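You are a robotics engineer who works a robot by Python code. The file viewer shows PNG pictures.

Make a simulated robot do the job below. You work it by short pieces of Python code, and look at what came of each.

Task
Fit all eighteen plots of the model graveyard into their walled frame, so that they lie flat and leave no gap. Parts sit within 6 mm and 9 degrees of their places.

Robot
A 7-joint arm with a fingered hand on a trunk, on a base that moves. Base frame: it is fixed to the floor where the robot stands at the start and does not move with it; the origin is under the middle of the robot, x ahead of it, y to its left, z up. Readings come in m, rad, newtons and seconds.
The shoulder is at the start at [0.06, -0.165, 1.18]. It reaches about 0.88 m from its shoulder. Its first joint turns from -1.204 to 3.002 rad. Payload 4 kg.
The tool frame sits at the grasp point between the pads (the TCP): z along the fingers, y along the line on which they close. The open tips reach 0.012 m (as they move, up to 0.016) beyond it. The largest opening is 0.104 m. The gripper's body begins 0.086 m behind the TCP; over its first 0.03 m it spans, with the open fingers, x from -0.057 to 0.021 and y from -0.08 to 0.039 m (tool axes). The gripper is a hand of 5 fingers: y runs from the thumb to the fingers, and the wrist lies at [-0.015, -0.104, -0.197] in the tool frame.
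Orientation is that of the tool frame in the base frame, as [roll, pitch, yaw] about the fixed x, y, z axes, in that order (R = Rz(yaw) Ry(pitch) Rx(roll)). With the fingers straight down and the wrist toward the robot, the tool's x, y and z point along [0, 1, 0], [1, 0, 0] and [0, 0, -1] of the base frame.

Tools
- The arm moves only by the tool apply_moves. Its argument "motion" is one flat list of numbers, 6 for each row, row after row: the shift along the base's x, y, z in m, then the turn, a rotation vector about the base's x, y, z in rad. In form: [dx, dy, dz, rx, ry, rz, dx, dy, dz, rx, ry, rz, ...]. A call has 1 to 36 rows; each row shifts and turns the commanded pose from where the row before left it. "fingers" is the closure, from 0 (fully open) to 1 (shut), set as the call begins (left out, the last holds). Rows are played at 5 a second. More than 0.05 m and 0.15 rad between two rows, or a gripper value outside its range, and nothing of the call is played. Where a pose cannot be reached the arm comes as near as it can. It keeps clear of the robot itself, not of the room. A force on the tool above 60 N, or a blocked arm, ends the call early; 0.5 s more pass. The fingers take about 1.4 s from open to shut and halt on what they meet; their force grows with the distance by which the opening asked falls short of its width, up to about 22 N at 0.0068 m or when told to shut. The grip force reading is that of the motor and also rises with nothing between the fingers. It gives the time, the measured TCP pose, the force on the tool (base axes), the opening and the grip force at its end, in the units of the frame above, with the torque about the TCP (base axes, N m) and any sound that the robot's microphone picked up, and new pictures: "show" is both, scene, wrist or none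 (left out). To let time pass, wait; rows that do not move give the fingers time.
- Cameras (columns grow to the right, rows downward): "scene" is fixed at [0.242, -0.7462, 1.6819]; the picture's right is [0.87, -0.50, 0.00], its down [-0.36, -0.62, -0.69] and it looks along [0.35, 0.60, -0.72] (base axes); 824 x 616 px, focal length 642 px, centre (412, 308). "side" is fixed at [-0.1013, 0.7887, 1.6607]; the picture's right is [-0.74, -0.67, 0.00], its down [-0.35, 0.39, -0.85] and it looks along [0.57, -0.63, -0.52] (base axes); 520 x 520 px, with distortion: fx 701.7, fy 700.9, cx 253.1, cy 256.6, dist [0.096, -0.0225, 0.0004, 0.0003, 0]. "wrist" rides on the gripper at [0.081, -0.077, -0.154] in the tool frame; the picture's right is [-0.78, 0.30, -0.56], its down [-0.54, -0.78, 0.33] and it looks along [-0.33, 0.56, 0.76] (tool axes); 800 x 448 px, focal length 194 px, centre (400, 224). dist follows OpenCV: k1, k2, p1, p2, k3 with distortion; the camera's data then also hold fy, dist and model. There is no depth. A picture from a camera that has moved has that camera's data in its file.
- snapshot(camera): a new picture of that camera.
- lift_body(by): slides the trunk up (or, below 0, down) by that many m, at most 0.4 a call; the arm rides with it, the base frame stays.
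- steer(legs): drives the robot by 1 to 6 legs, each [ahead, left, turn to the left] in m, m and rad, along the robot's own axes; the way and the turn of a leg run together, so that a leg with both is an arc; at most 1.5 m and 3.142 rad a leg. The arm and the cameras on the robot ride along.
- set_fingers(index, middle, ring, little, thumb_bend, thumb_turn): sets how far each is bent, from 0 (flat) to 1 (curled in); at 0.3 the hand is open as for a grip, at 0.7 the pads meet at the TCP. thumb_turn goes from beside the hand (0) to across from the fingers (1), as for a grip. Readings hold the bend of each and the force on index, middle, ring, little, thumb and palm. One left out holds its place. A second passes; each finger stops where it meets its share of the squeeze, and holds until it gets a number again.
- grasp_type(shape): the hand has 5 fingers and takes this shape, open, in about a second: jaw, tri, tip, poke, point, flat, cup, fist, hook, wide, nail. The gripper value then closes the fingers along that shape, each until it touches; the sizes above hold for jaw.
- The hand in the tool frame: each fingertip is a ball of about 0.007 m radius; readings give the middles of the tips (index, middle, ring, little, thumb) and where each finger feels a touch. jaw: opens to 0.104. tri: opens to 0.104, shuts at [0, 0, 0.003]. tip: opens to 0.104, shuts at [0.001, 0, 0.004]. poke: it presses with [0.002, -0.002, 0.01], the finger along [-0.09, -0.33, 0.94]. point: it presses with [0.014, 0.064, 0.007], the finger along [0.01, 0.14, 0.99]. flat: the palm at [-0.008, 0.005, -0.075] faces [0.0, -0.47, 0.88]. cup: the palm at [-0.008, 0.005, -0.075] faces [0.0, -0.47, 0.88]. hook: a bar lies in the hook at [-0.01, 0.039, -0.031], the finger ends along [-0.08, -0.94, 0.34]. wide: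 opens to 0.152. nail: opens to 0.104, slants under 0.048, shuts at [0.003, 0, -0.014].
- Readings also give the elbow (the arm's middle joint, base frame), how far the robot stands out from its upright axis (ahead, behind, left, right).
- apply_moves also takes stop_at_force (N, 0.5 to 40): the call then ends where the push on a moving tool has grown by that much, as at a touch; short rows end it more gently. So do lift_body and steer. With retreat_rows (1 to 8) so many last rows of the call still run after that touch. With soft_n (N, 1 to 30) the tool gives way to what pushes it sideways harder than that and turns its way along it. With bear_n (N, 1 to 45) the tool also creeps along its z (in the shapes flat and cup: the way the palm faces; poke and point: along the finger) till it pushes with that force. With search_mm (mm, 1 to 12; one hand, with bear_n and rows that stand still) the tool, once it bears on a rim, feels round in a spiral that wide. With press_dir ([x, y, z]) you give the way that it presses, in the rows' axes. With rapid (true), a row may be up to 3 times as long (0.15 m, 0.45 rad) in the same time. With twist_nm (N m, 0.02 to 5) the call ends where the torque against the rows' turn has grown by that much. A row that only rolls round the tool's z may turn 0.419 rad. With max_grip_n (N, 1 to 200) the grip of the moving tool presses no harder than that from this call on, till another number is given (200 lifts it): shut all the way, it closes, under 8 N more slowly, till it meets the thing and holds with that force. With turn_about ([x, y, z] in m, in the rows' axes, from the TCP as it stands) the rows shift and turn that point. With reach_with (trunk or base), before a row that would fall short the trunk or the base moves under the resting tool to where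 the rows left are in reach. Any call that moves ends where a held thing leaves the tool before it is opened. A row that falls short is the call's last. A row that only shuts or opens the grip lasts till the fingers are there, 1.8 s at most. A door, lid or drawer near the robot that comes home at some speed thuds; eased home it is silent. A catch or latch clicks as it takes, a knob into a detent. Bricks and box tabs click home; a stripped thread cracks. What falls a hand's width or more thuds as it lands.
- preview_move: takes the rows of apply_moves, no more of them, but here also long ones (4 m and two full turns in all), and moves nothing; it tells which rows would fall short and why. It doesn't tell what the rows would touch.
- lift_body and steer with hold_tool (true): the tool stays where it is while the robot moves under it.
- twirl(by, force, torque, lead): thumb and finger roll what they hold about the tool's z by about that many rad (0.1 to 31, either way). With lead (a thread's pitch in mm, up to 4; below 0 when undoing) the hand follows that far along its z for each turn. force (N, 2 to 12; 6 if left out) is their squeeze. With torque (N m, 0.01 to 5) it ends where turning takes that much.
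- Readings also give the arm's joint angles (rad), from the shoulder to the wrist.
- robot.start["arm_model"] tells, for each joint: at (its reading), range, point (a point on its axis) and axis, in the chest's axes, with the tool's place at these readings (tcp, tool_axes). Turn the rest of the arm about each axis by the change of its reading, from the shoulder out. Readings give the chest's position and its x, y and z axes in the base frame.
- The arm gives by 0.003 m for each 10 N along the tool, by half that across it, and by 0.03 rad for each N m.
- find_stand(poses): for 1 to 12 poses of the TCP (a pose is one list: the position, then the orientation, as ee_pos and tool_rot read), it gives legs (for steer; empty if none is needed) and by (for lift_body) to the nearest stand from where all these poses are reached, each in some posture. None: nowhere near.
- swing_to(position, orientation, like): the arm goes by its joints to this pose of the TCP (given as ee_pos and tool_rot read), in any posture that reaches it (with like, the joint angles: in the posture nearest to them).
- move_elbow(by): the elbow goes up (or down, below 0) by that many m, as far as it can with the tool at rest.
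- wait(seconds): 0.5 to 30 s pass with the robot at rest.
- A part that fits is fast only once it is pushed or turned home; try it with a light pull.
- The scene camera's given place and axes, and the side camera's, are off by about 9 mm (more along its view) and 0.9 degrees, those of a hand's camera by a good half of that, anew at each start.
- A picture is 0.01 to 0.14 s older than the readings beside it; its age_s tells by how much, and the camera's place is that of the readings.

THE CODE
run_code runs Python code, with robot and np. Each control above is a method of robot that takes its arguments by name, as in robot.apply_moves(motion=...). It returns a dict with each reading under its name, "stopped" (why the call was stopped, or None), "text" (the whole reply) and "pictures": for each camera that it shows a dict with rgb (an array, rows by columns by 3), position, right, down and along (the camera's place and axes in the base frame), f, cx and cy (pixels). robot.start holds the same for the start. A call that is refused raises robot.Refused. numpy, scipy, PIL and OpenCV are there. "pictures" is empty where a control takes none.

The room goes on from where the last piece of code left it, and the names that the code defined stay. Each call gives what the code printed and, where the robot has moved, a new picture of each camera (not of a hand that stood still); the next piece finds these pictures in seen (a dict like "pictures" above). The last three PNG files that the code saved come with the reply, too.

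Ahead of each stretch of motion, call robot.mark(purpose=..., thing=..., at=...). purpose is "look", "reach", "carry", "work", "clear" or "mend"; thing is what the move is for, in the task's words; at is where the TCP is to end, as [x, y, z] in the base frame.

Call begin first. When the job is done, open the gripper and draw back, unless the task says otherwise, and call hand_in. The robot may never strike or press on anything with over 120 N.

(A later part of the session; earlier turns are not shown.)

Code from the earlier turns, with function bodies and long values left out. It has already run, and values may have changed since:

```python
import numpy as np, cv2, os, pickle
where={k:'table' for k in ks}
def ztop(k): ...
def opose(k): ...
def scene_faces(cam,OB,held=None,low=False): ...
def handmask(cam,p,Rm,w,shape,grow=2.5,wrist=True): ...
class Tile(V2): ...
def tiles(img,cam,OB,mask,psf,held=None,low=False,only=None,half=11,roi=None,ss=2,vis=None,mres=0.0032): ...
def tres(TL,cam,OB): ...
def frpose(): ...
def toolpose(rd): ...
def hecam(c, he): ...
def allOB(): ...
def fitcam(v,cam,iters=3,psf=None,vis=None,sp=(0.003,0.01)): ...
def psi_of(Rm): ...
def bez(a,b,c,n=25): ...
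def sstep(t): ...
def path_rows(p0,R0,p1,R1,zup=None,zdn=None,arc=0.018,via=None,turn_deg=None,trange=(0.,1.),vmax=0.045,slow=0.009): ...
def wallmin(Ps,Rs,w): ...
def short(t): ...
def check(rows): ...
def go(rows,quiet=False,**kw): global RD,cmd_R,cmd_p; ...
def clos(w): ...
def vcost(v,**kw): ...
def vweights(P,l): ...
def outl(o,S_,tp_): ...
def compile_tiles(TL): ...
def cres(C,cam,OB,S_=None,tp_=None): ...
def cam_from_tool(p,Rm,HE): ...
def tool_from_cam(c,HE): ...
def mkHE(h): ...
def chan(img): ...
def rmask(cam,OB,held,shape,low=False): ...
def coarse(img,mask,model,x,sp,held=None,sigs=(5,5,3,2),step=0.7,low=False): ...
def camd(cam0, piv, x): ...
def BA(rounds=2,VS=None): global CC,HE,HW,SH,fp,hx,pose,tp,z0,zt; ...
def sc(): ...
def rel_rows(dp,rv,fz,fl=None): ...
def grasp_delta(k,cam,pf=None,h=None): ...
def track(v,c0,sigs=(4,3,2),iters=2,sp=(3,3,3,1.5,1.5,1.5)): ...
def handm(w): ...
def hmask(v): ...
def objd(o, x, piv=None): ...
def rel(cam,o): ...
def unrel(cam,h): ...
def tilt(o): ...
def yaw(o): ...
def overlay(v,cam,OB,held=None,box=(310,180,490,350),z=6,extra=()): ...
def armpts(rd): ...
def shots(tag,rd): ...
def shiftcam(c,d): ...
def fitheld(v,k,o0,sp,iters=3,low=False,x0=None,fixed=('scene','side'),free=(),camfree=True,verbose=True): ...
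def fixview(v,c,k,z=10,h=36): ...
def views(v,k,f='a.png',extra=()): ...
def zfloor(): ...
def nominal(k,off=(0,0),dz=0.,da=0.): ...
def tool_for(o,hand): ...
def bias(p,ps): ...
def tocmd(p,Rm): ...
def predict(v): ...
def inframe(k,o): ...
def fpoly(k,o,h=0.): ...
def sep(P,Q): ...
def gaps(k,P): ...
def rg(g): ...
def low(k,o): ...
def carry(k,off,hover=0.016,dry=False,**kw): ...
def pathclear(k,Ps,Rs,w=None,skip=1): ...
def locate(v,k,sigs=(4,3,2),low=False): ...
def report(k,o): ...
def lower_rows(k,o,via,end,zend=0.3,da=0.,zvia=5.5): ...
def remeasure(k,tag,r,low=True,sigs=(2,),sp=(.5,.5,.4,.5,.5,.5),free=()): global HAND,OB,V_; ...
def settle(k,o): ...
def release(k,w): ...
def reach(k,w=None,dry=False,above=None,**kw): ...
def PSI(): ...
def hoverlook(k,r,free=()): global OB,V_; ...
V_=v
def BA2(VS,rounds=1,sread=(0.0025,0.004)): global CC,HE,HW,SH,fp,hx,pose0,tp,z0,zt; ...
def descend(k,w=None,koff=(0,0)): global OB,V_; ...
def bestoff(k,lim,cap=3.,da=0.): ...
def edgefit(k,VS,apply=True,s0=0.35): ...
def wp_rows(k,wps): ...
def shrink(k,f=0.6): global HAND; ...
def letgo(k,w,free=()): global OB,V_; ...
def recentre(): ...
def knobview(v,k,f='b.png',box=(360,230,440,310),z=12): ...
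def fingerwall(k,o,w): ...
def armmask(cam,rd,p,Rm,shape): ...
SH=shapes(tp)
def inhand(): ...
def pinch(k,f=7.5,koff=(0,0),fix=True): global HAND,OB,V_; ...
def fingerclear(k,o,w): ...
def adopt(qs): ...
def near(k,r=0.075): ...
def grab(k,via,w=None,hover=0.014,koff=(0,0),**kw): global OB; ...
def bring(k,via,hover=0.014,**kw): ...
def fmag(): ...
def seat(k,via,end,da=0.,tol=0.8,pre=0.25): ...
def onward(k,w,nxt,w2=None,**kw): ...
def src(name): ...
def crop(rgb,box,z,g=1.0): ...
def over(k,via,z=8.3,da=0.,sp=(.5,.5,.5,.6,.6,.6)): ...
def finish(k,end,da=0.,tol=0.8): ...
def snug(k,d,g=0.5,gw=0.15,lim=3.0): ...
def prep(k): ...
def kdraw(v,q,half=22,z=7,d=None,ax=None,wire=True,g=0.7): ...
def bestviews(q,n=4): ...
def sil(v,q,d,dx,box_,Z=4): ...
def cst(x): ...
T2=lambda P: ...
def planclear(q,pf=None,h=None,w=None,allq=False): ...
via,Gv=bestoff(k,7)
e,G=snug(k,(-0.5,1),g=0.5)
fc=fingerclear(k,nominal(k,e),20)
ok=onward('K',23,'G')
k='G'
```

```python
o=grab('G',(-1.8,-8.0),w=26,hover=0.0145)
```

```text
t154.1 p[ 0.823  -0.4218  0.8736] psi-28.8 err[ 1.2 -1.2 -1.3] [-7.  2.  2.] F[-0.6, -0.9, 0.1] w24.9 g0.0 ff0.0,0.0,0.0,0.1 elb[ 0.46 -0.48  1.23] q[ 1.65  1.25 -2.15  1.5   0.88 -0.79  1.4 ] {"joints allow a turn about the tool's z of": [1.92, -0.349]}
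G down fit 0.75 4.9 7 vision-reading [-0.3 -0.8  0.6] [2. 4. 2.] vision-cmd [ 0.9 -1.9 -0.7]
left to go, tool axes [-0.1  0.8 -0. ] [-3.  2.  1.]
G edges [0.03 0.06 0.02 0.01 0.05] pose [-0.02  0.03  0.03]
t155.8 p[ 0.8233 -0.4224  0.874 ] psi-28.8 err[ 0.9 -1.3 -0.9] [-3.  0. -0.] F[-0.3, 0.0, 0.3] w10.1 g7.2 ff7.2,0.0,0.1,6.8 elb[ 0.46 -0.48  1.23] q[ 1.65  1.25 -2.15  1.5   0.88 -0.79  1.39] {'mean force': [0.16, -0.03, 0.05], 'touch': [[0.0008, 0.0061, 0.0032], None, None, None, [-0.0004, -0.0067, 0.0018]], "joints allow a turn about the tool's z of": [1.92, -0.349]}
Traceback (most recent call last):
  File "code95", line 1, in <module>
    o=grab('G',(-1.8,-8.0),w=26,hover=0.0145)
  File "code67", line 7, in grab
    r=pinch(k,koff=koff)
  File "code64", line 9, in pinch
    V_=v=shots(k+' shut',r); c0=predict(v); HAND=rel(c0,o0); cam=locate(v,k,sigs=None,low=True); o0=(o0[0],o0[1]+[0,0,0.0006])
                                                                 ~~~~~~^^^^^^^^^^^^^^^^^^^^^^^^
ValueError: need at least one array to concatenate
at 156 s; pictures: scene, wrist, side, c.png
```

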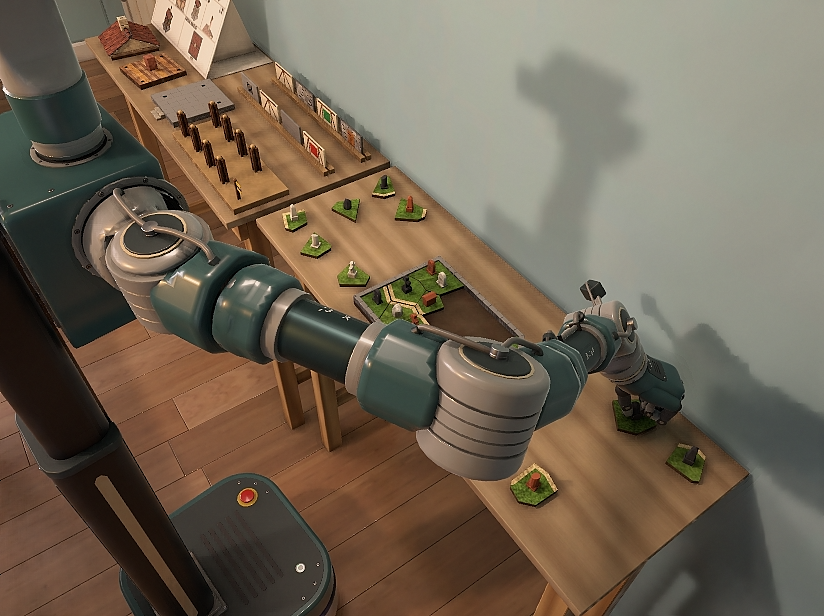

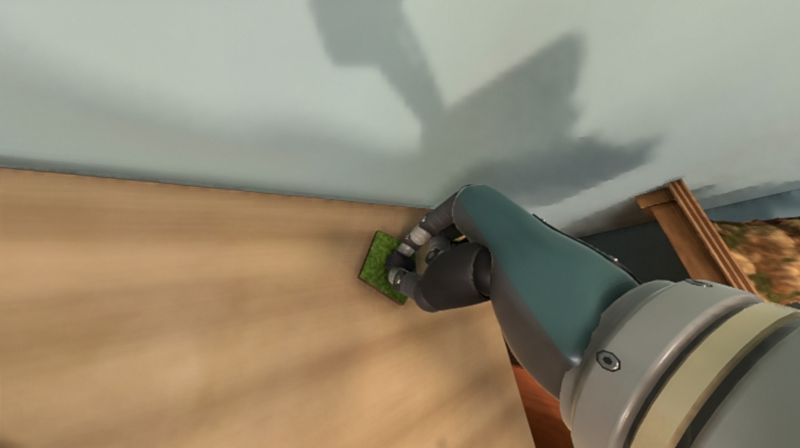

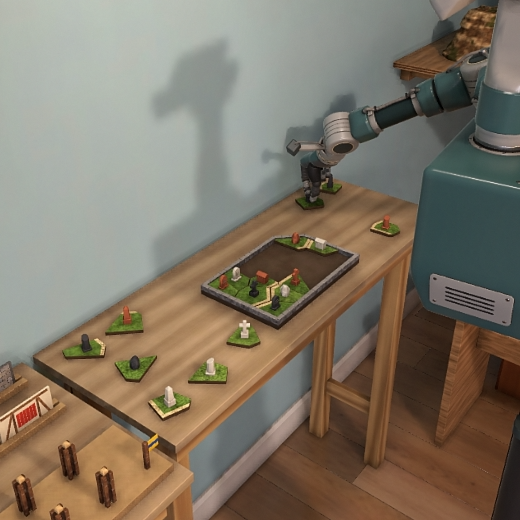

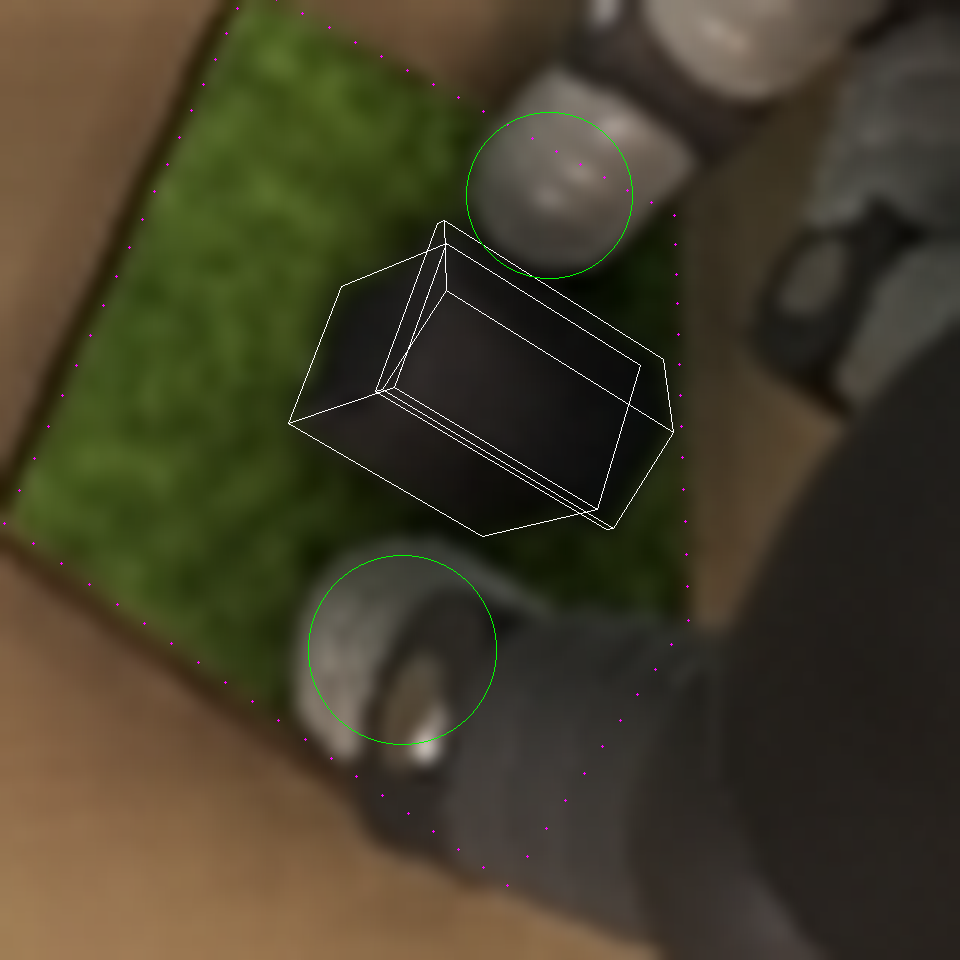

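```python
for n in ['locate','predict','fitheld','shots','coarse']: print(src(n)[1])
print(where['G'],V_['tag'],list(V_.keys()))
```

```text
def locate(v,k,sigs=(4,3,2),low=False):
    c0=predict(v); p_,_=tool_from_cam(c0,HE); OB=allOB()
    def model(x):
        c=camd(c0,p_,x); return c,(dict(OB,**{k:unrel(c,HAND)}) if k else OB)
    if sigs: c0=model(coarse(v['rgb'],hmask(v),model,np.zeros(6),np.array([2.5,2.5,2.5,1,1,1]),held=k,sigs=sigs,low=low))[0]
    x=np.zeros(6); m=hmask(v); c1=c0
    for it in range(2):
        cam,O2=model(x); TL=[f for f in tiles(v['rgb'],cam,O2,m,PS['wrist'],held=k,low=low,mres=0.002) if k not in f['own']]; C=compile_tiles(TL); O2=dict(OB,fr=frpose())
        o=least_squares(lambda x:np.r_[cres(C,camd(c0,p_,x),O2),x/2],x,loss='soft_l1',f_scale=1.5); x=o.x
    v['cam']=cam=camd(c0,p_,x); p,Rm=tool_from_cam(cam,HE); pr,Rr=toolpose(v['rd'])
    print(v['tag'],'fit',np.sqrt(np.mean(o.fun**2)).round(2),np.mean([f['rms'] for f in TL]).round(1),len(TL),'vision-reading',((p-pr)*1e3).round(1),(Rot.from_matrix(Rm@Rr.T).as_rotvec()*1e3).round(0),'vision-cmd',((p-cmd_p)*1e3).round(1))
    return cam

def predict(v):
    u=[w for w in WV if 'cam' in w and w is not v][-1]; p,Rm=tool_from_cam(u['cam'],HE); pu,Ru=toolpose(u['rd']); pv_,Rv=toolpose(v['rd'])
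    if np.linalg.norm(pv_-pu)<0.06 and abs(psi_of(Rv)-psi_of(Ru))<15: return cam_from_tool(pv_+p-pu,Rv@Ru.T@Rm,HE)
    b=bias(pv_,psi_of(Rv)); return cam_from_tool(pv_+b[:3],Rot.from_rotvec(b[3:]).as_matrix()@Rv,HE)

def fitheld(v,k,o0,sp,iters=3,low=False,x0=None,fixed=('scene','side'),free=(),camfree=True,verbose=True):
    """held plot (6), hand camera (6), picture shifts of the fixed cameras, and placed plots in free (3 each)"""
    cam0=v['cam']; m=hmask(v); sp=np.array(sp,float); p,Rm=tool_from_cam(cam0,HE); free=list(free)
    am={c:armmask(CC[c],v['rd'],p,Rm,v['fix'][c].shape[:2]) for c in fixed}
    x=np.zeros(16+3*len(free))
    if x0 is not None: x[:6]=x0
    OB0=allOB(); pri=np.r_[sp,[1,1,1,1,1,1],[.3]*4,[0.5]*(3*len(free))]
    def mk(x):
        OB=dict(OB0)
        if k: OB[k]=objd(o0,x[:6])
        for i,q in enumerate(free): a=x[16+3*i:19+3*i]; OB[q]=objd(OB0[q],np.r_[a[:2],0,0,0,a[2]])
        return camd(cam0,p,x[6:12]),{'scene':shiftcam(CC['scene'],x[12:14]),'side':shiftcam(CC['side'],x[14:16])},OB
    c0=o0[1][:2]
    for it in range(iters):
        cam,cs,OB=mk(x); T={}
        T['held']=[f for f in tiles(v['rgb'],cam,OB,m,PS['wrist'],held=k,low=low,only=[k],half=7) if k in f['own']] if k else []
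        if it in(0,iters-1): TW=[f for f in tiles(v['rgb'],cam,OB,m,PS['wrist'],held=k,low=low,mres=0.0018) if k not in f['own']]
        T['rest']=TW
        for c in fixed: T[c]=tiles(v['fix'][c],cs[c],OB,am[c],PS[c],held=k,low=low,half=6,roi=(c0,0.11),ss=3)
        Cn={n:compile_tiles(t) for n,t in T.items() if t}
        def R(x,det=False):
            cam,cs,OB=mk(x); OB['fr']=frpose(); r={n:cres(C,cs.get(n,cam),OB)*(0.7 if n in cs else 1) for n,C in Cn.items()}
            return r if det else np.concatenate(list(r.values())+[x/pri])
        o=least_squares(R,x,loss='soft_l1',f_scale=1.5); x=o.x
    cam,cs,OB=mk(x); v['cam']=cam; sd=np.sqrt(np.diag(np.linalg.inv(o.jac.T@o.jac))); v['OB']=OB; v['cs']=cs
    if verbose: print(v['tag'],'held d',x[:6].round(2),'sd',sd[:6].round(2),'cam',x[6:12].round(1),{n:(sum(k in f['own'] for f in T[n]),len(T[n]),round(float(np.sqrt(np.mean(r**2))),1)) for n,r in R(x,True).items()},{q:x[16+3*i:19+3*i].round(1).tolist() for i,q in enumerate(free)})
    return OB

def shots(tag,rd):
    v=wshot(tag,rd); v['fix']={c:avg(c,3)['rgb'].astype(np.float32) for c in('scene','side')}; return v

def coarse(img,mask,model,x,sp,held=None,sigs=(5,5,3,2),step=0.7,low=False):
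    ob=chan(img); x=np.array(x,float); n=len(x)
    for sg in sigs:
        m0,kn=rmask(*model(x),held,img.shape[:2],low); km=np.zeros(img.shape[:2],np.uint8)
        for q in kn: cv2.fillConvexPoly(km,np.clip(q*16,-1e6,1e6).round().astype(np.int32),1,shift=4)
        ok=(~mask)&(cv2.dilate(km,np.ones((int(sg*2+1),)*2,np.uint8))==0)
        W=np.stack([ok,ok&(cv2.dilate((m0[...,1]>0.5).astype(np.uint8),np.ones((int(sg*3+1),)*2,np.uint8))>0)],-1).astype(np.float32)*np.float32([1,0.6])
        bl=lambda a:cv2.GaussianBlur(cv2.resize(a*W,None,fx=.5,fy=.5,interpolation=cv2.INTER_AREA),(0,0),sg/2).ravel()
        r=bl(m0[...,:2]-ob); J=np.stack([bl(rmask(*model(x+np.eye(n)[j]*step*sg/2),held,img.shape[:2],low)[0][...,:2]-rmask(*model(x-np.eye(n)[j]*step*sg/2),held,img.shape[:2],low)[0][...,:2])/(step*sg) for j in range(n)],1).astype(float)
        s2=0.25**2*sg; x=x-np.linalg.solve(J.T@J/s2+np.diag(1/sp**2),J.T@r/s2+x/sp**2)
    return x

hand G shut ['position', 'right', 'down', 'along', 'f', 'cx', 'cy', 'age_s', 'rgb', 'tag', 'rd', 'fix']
at 156 s; pictures: none, as the robot has not moved
```

```python
s=src('locate')[1].replace("if k not in f['own']]; C=compile_tiles(TL)","if k not in f['own']]\n        if len(TL)<2: v['cam']=cam=predict(v); print(v['tag'],'no landmarks'); return cam\n        C=compile_tiles(TL)")
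exec(s)
v=V_; o0=opose(k); cam=locate(v,k,sigs=None,low=True); o0=(o0[0],o0[1]+[0,0,0.0004])
x0=coarse(v['rgb'],hmask(v),lambda x:(cam,dict(allOB(),**{k:objd(o0,np.r_[x[:2],0,0,0,x[2]])})),np.zeros(3),np.array([2,2,3.]),held=k,sigs=(2.5,2),low=True)
OB=fitheld(v,k,o0,[2,2,0.5,0.7,0.7,3],4,x0=np.r_[x0[:2],0,0,0,x0[2]],low=True); HAND=rel(v['cam'],OB[k]); print(tilt(OB[k]),inhand()); views(v,k)
if np.abs(tilt(OB[k])).max()<3: o=bring(k,(-1.8,-8.0),0.0145)
```

```text
G shut no landmarks
G shut held d [-0.68  3.86 -1.07  0.71 -2.09  2.11] sd [0.52 0.45 0.61 0.37 0.34 0.19] cam [ 0.5 -0.1  2.9 -0.4  0.3  0.1] {'held': (11, 11, 0.9), 'scene': (7, 12, 0.4), 'side': (4, 5, 0.6)} {}
[-3.93189418 -1.4946344 ] [ 3.4 -2.7  6.2]
at 156 s; pictures: a.png
```

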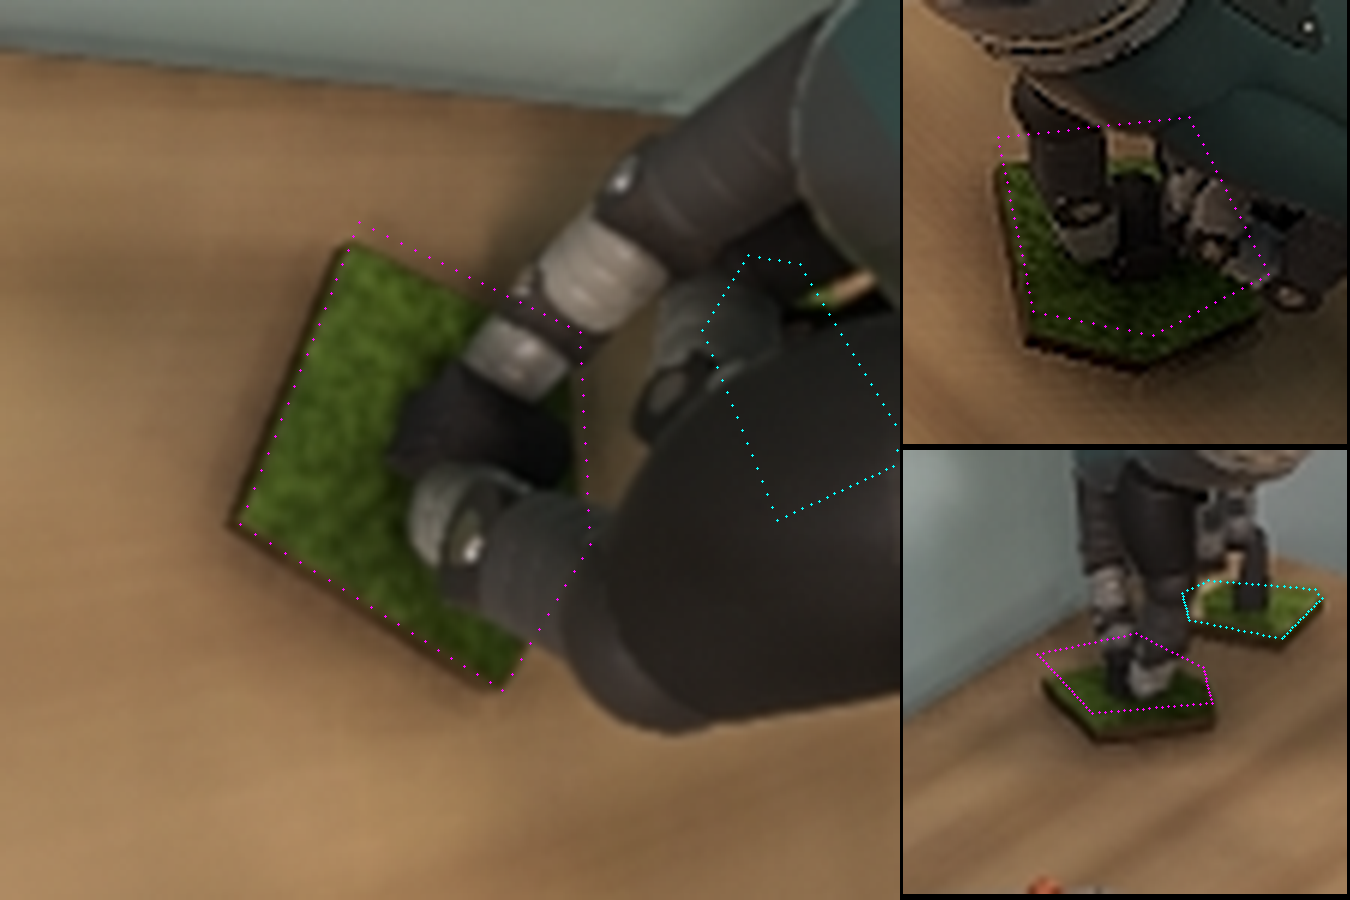

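```python
where[k]='table'; o0=opose(k); where[k]='hand'; del v['cam']; cam=locate(v,k,sigs=None,low=True); o0=(o0[0],o0[1]+[0,0,0.0004])
x0=coarse(v['rgb'],hmask(v),lambda x:(cam,dict(allOB(),**{k:objd(o0,np.r_[x[:2],0,0,0,x[2]])})),np.zeros(3),np.array([2,2,3.]),held=k,sigs=(2.5,2),low=True)
OB=fitheld(v,k,o0,[2,2,0.5,0.7,0.7,3],4,x0=np.r_[x0[:2],0,0,0,x0[2]],low=True); HAND=rel(v['cam'],OB[k]); print(tilt(OB[k]),inhand()); views(v,k)
if np.abs(tilt(OB[k])).max()<2.5: o=bring(k,(-1.8,-8.0),0.0145)
```

```text
G shut no landmarks
G shut held d [-0.75  1.19  0.53  0.53  0.51  1.33] sd [0.32 0.26 0.39 0.24 0.2  0.14] cam [ 0.3  0.3 -0.5  0.  -0.2 -0.1] {'held': (10, 10, 0.2), 'scene': (7, 12, 0.4), 'side': (4, 5, 0.7)} {}
[ 0.99165311 -0.98460472] [ 0.9 -1.1 13. ]
14 rows; wall 31 clear (12.3, 'K') 
t159.1 p[ 0.7187 -0.108   0.8987] psi-88.2 err[ 1.5 -1.5 -1.1] [ 1.  4. -0.] F[0.0, 1.1, -0.9] w9.7 g7.6 ff7.4,0.1,0.0,7.2 elb[ 0.61 -0.28  1.22] q[ 1.57  0.51 -1.98  1.62  1.37 -1.8   2.87] {'touch': [[0.0002, 0.0067, 0.0024], None, None, None, [0.0003, -0.007, 0.0009]], "joints allow a turn about the tool's z of": [0.175, -2.269]}
G over fit 1.35 7.0 44 vision-reading [-2.2 -0.  -1. ] [ 1. -0.  1.] vision-cmd [-0.6 -1.5 -2. ]
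G over held d [ 0.79  0.26  0.42  0.42 -0.37 -0.45] sd [0.12 0.15 0.22 0.24 0.29 0.12] cam [-0.  -0.  -0.1 -0.2  0.1  0.1] {'held': (9, 9, 1.0), 'rest': (0, 45, 1.3), 'scene': (6, 20, 0.6), 'side': (6, 12, 0.7)} {'K': [0.1, 0.1, 0.0], 'M': [-0.1, -0.1, -0.2]}
G off [-1.15 -9.57] -0.86 tilt [-0.5 -1. ] low 12.49 gaps {'w3': 1.4, 'K': 3.9}
[ 1.7 -1.4 12.5] {'K': (array([-0.17,  0.04]), -0.37), 'M': (array([0.34, 0.95]), -0.51)}
at 159 s; pictures: scene, wrist, side, a.png, b.png
```

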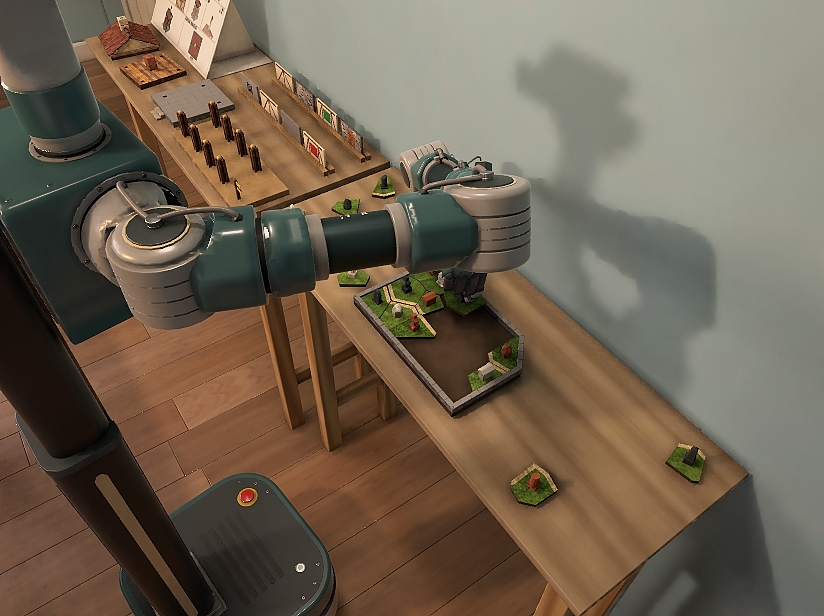

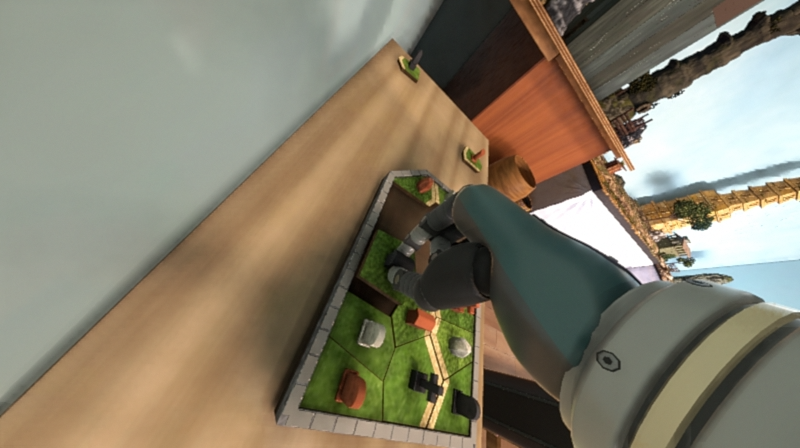

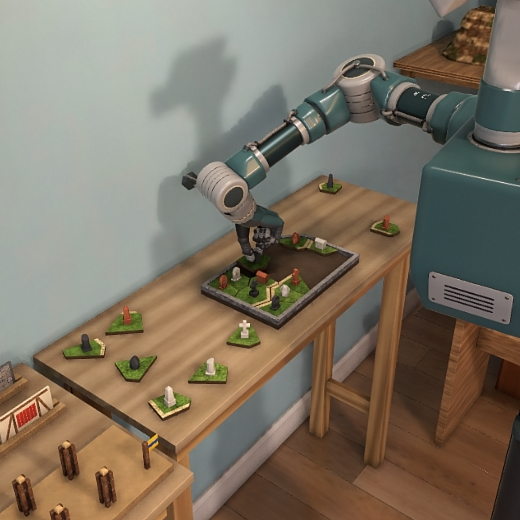

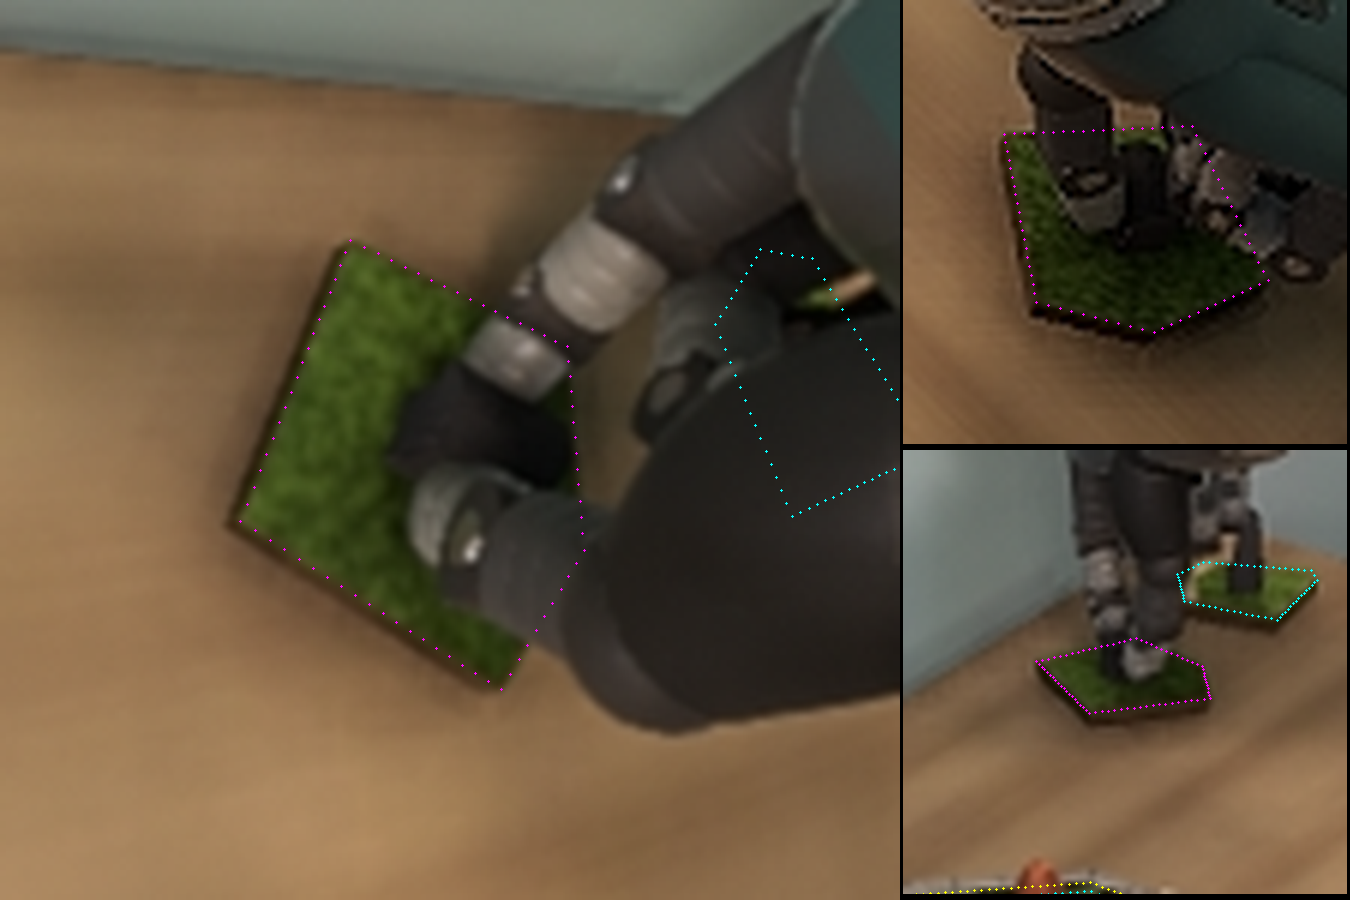

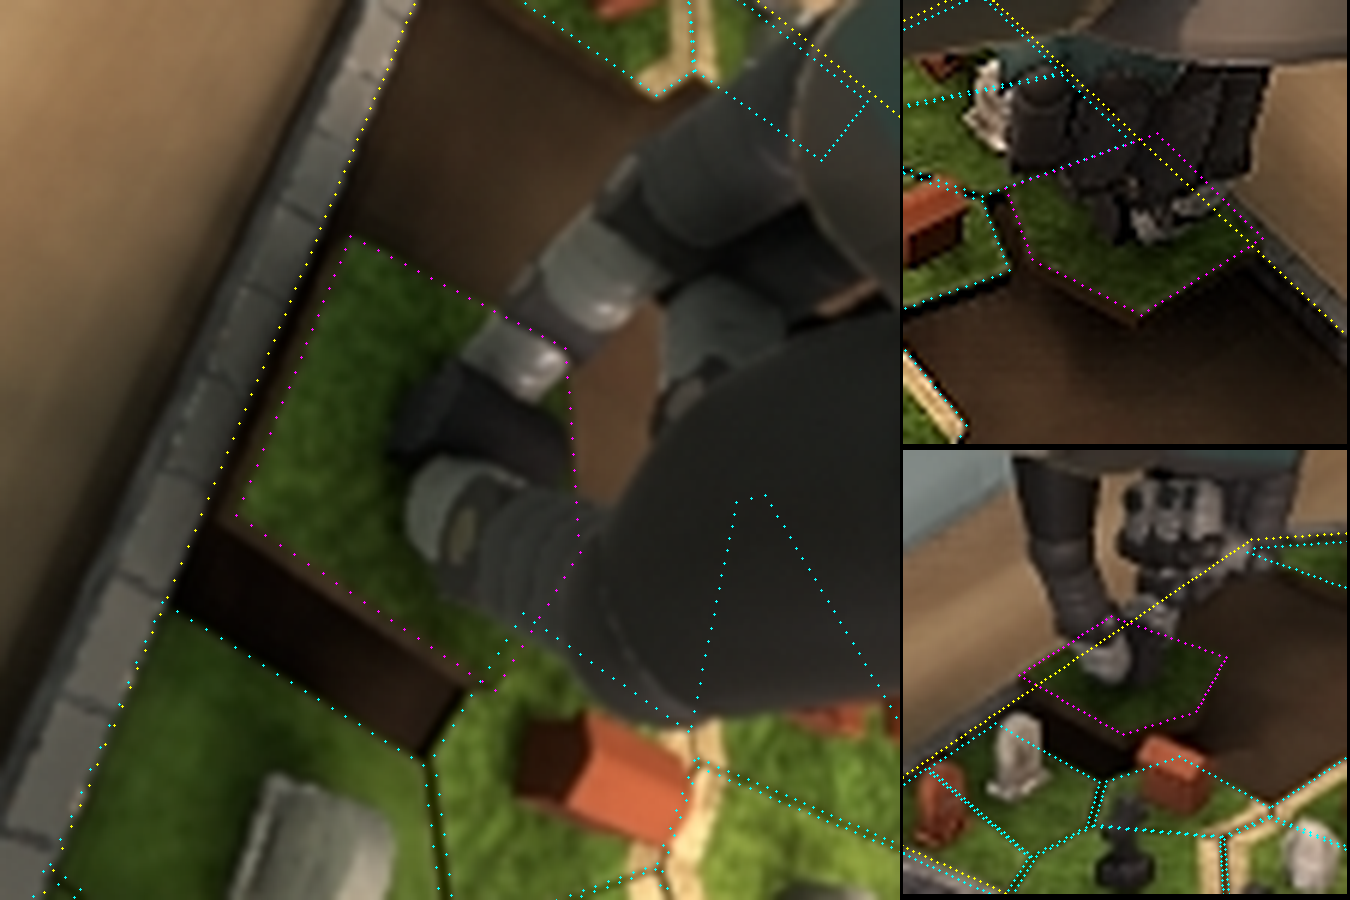

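```python
via=(-2.2,-9.0); e,G=snug(k,(0.7,1),g=0.6); print(rg(gaps(k,SH[k]+np.array(via))),e,G)
fc=fingerclear(k,nominal(k,e),23); fw=fingerwall(k,nominal(k,e),23); print(fc,fw)
if min(fc.values())>2 and fw>0.5: print(seat(k,via,e,pre=0.3))
```

```text
{'w3': 2.9, 'K': 2.5} [0.5  1.25] {'w3': 0.2, 'K': 1.4, 'M': 0.6}
{'K': 29.9, 'M': 6.8} 22.6
gaps via {'w3': 2.9, 'K': 2.5} end {'w3': 0.2, 'K': 1.4, 'M': 0.6} fingers {'K': 29.8, 'M': 9.1} 22.8
t160.1 p[ 0.7171 -0.1005  0.886 ] psi-87.3 err[-0.4 -1.9 -2. ] [ 5.  6. -1.] F[0.0, 0.4, -0.2] w9.7 g7.4 ff7.5,0.1,0.0,7.1 elb[ 0.6  -0.27  1.21] q[ 1.54  0.48 -1.98  1.59  1.36 -1.8   2.86] {'touch': [[0.0015, 0.0056, 0.0033], None, None, None, [0.0004, -0.0067, 0.0014]], "joints allow a turn about the tool's z of": [0.175, -2.269]}
G low fit 1.3 6.8 42 vision-reading [-1.5  0.3 -0.2] [-0. -1. -0.] vision-cmd [-1.9 -1.6 -2.2]
G low held d [-0.14 -0.07  0.09 -0.01  0.13 -0.07] sd [0.15 0.15 0.22 0.24 0.25 0.12] cam [-0.   0.  -0.1 -0.3  0.2  0.1] {'held': (10, 10, 0.6), 'rest': (0, 42, 1.4), 'scene': (6, 17, 0.5), 'side': (3, 11, 0.6)} {'K': [0.1, 0.1, 0.1], 'M': [0.2, 0.1, 0.1]}
G off [-1.66 -1.79] -0.27 tilt [ 0.4 -0.2] low 1.09 gaps {'w3': 2.3, 'K': 0.5, 'M': 4.0}
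t160.8 p[ 0.7192 -0.0966  0.8863] psi-86.9 err[-0.2 -1.3 -0.4] [5. 2. 2.] F[-0.5, 0.2, -0.2] w9.7 g7.7 ff7.4,0.1,0.0,7.0 elb[ 0.61 -0.27  1.21] q[ 1.54  0.46 -1.98  1.58  1.35 -1.8   2.86] {'touch': [[0.0005, 0.0056, 0.0031], None, None, None, [0.0008, -0.0072, 0.0009]], "joints allow a turn about the tool's z of": [0.175, -2.269]}
G set fit 1.39 6.6 43 vision-reading [-1.4  0.3 -1.1] [-3.  2.  1.] vision-cmd [-1.6 -1.  -1.5]
G set held d [-0.06 -0.15  0.12  0.37  0.6   0.1 ] sd [0.25 0.17 0.22 0.29 0.36 0.22] cam [-0.1 -0.  -0.2 -0.2  0.1  0.1] {'held': (10, 10, 0.8), 'rest': (0, 42, 1.3), 'scene': (6, 17, 0.4), 'side': (4, 13, 0.6)} {'K': [-0.1, -0.1, -0.0], 'M': [-0.1, 0.3, -0.0]}
G off [0.79 1.69] 0.43 tilt [ 1.  -0.6] low 0.2 gaps {'w3': -0.2, 'K': 1.2, 'M': 0.1}
True
at 161 s; pictures: scene, wrist, side, a.png
```

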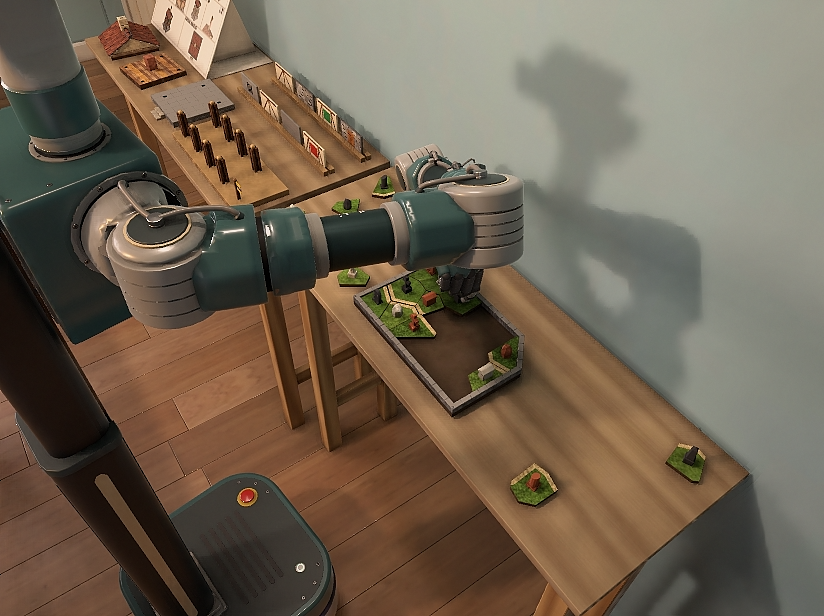

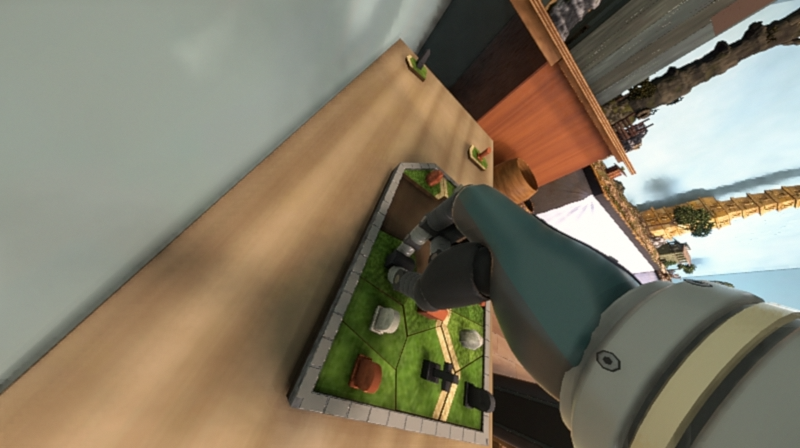

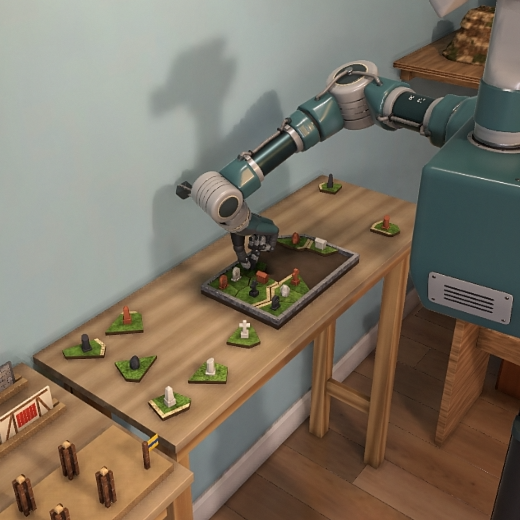

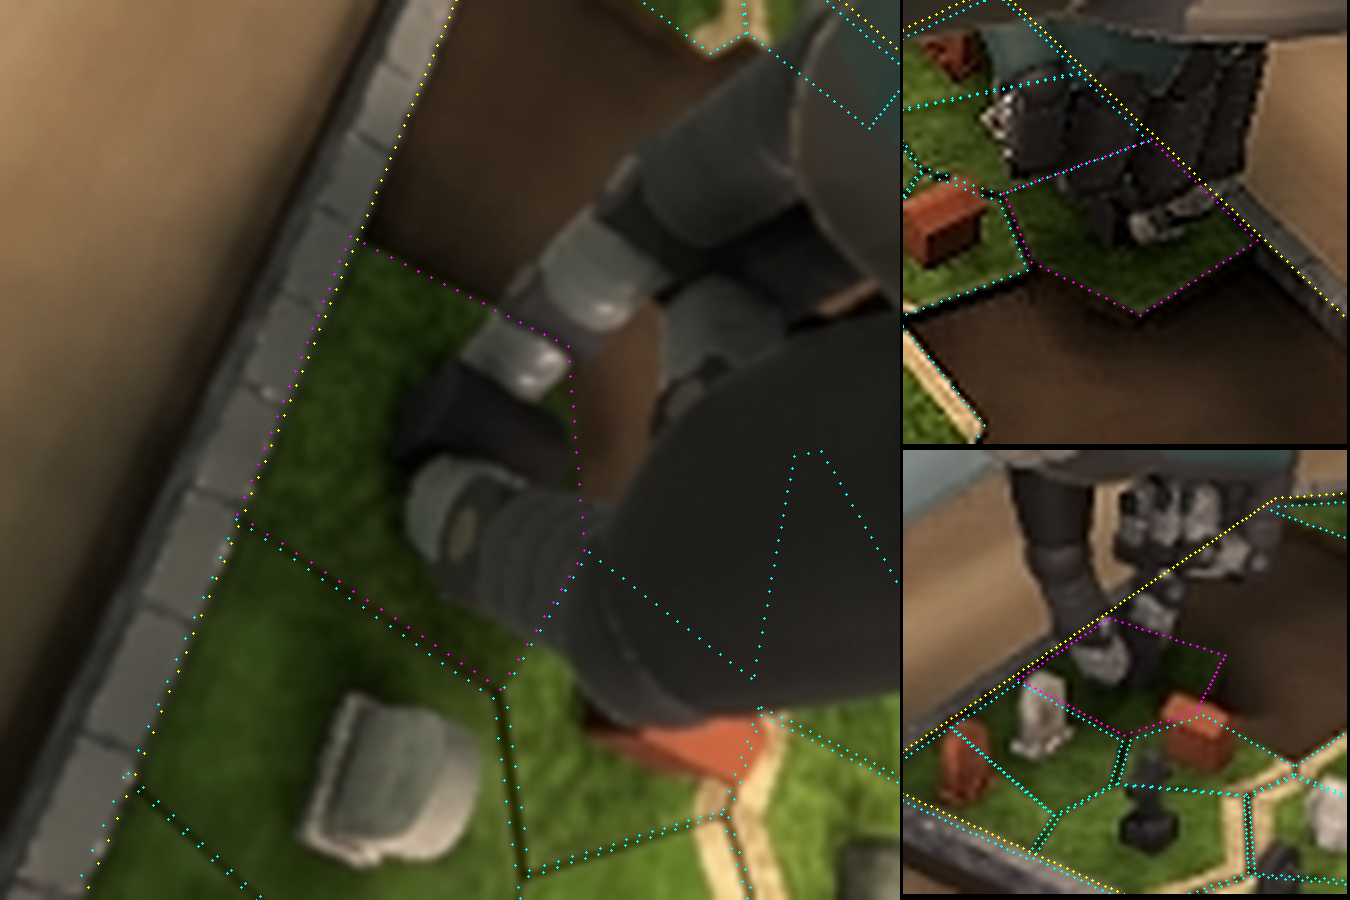

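```python
ok=onward('G',23,'N'); k='N'; print(ok)
if ok: prep(k)
```

```text
t162.5 p[ 0.7185 -0.0962  0.8856] psi-86.9 err[-0.9 -0.9 -1.1] [5. 2. 2.] F[0.6, -0.5, -0.2] w21.1 g0.0 ff0.0,0.0,0.0,0.0 elb[ 0.61 -0.26  1.21] q[ 1.54  0.46 -1.98  1.58  1.35 -1.79  2.86] {'mean force': [-0.16, -0.07, -0.07], "joints allow a turn about the tool's z of": [0.175, -2.269]}
G open fit 1.26 6.6 52 vision-reading [-0.6 -0.1 -1.2] [-3.  2.  0.] vision-cmd [-1.5 -1.  -2.2]
G open held d [0. 0. 0. 0. 0. 0.] sd [1. 1. 1. 1. 1. 1.] cam [ 0.  -0.1 -0.  -0.  -0.  -0. ] {'rest': (0, 52, 1.3), 'scene': (0, 17, 0.5), 'side': (0, 10, 0.5)} {'G': [-0.0, -0.1, 0.0], 'K': [-0.0, -0.1, -0.0], 'M': [-0.1, 0.0, -0.1]}
G off [0.65 1.72] 0.52 tilt [0. 0.] low 0.0 gaps {'w3': -0.2, 'K': 1.2, 'M': 0.3}
K off [-0.23 -0.01] -0.27 tilt [0. 0.] low 0.0 gaps {'C': 0.9, 'F': 1.2, 'G': 1.2, 'L': 0.7, 'M': 2.4}
M off [0.34 1.4 ] -0.68 tilt [0. 0.] low 0.0 gaps {'w3': 0.3, 'D': 0.4, 'G': 0.3, 'K': 2.4, 'L': 1.0}
14 rows; wall 34 clear (12.9, 'N') 
t166.5 p[0.5605 0.2645 0.9109] psi-7.6 err[ 0.6 -1.5 -1.3] [-2.  4. -1.] F[-0.4, -0.5, 0.7] w21.1 g0.1 ff0.0,0.0,0.0,0.1 elb[ 0.56 -0.04  1.14] q[ 1.29 -0.23 -1.7   1.53  0.74 -1.83  2.06] {"joints allow a turn about the tool's z of": [0.524, -3.491]}
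N hover fit 0.98 6.9 17 vision-reading [-2.8  3.2  2.1] [-4.  7. -7.] vision-cmd [-2.3  1.7  0.9]
N hover held d [0. 0. 0. 0. 0. 0.] sd [1. 1. 1. 1. 1. 1.] cam [ 0.5 -1.3 -1.   0.4 -0.4  0.8] {'rest': (0, 14, 0.5)} {'N': [0.2, -0.1, 0.4]}
to go [  0.8   0.8 -26.8] [ 5. -8. 16.]
True
{'pf': 90, 'pick': np.float64(-7.578676207395048), 'w': 9.7, 'h': 22, 'pen': np.float64(0.6800779163111443), 'cl': {'B': np.float64(43.307654150886975), 'C': np.float64(35.64909738468778), 'F': np.float64(53.52849854336016), 'G': np.float64(29.396351320346046), 'I': np.float64(56.1014058950574), 'K': np.float64(15.563955641891509), 'M': np.float64(42.592783976511555), 'Q': np.float64(15.07759091628937)}, 'wc': np.float64(239.69726407495895), 'd': (np.float64(0.5406735627487045), np.float64(0.4254549338712567))}
3 ((1.25, -2.5), {'C': 2.2, 'G': 2.1, 'K': 3.4})
5 ((1.5, -4.75), {'C': 2.6, 'G': 2.7, 'K': 5.6})
8 ((2.0, -6.75), {'C': 3.2, 'G': 3.0, 'K': 7.5})
[[  67.3  -95.8]
 [  64.2 -141.2]
 [ 109.8 -147. ]
 [ 122.1 -135.2]
 [ 108.9 -101.5]] [  90.75965923 -122.52046268]
at 166 s; pictures: scene, wrist, side, b.png, a.png, c.png
```

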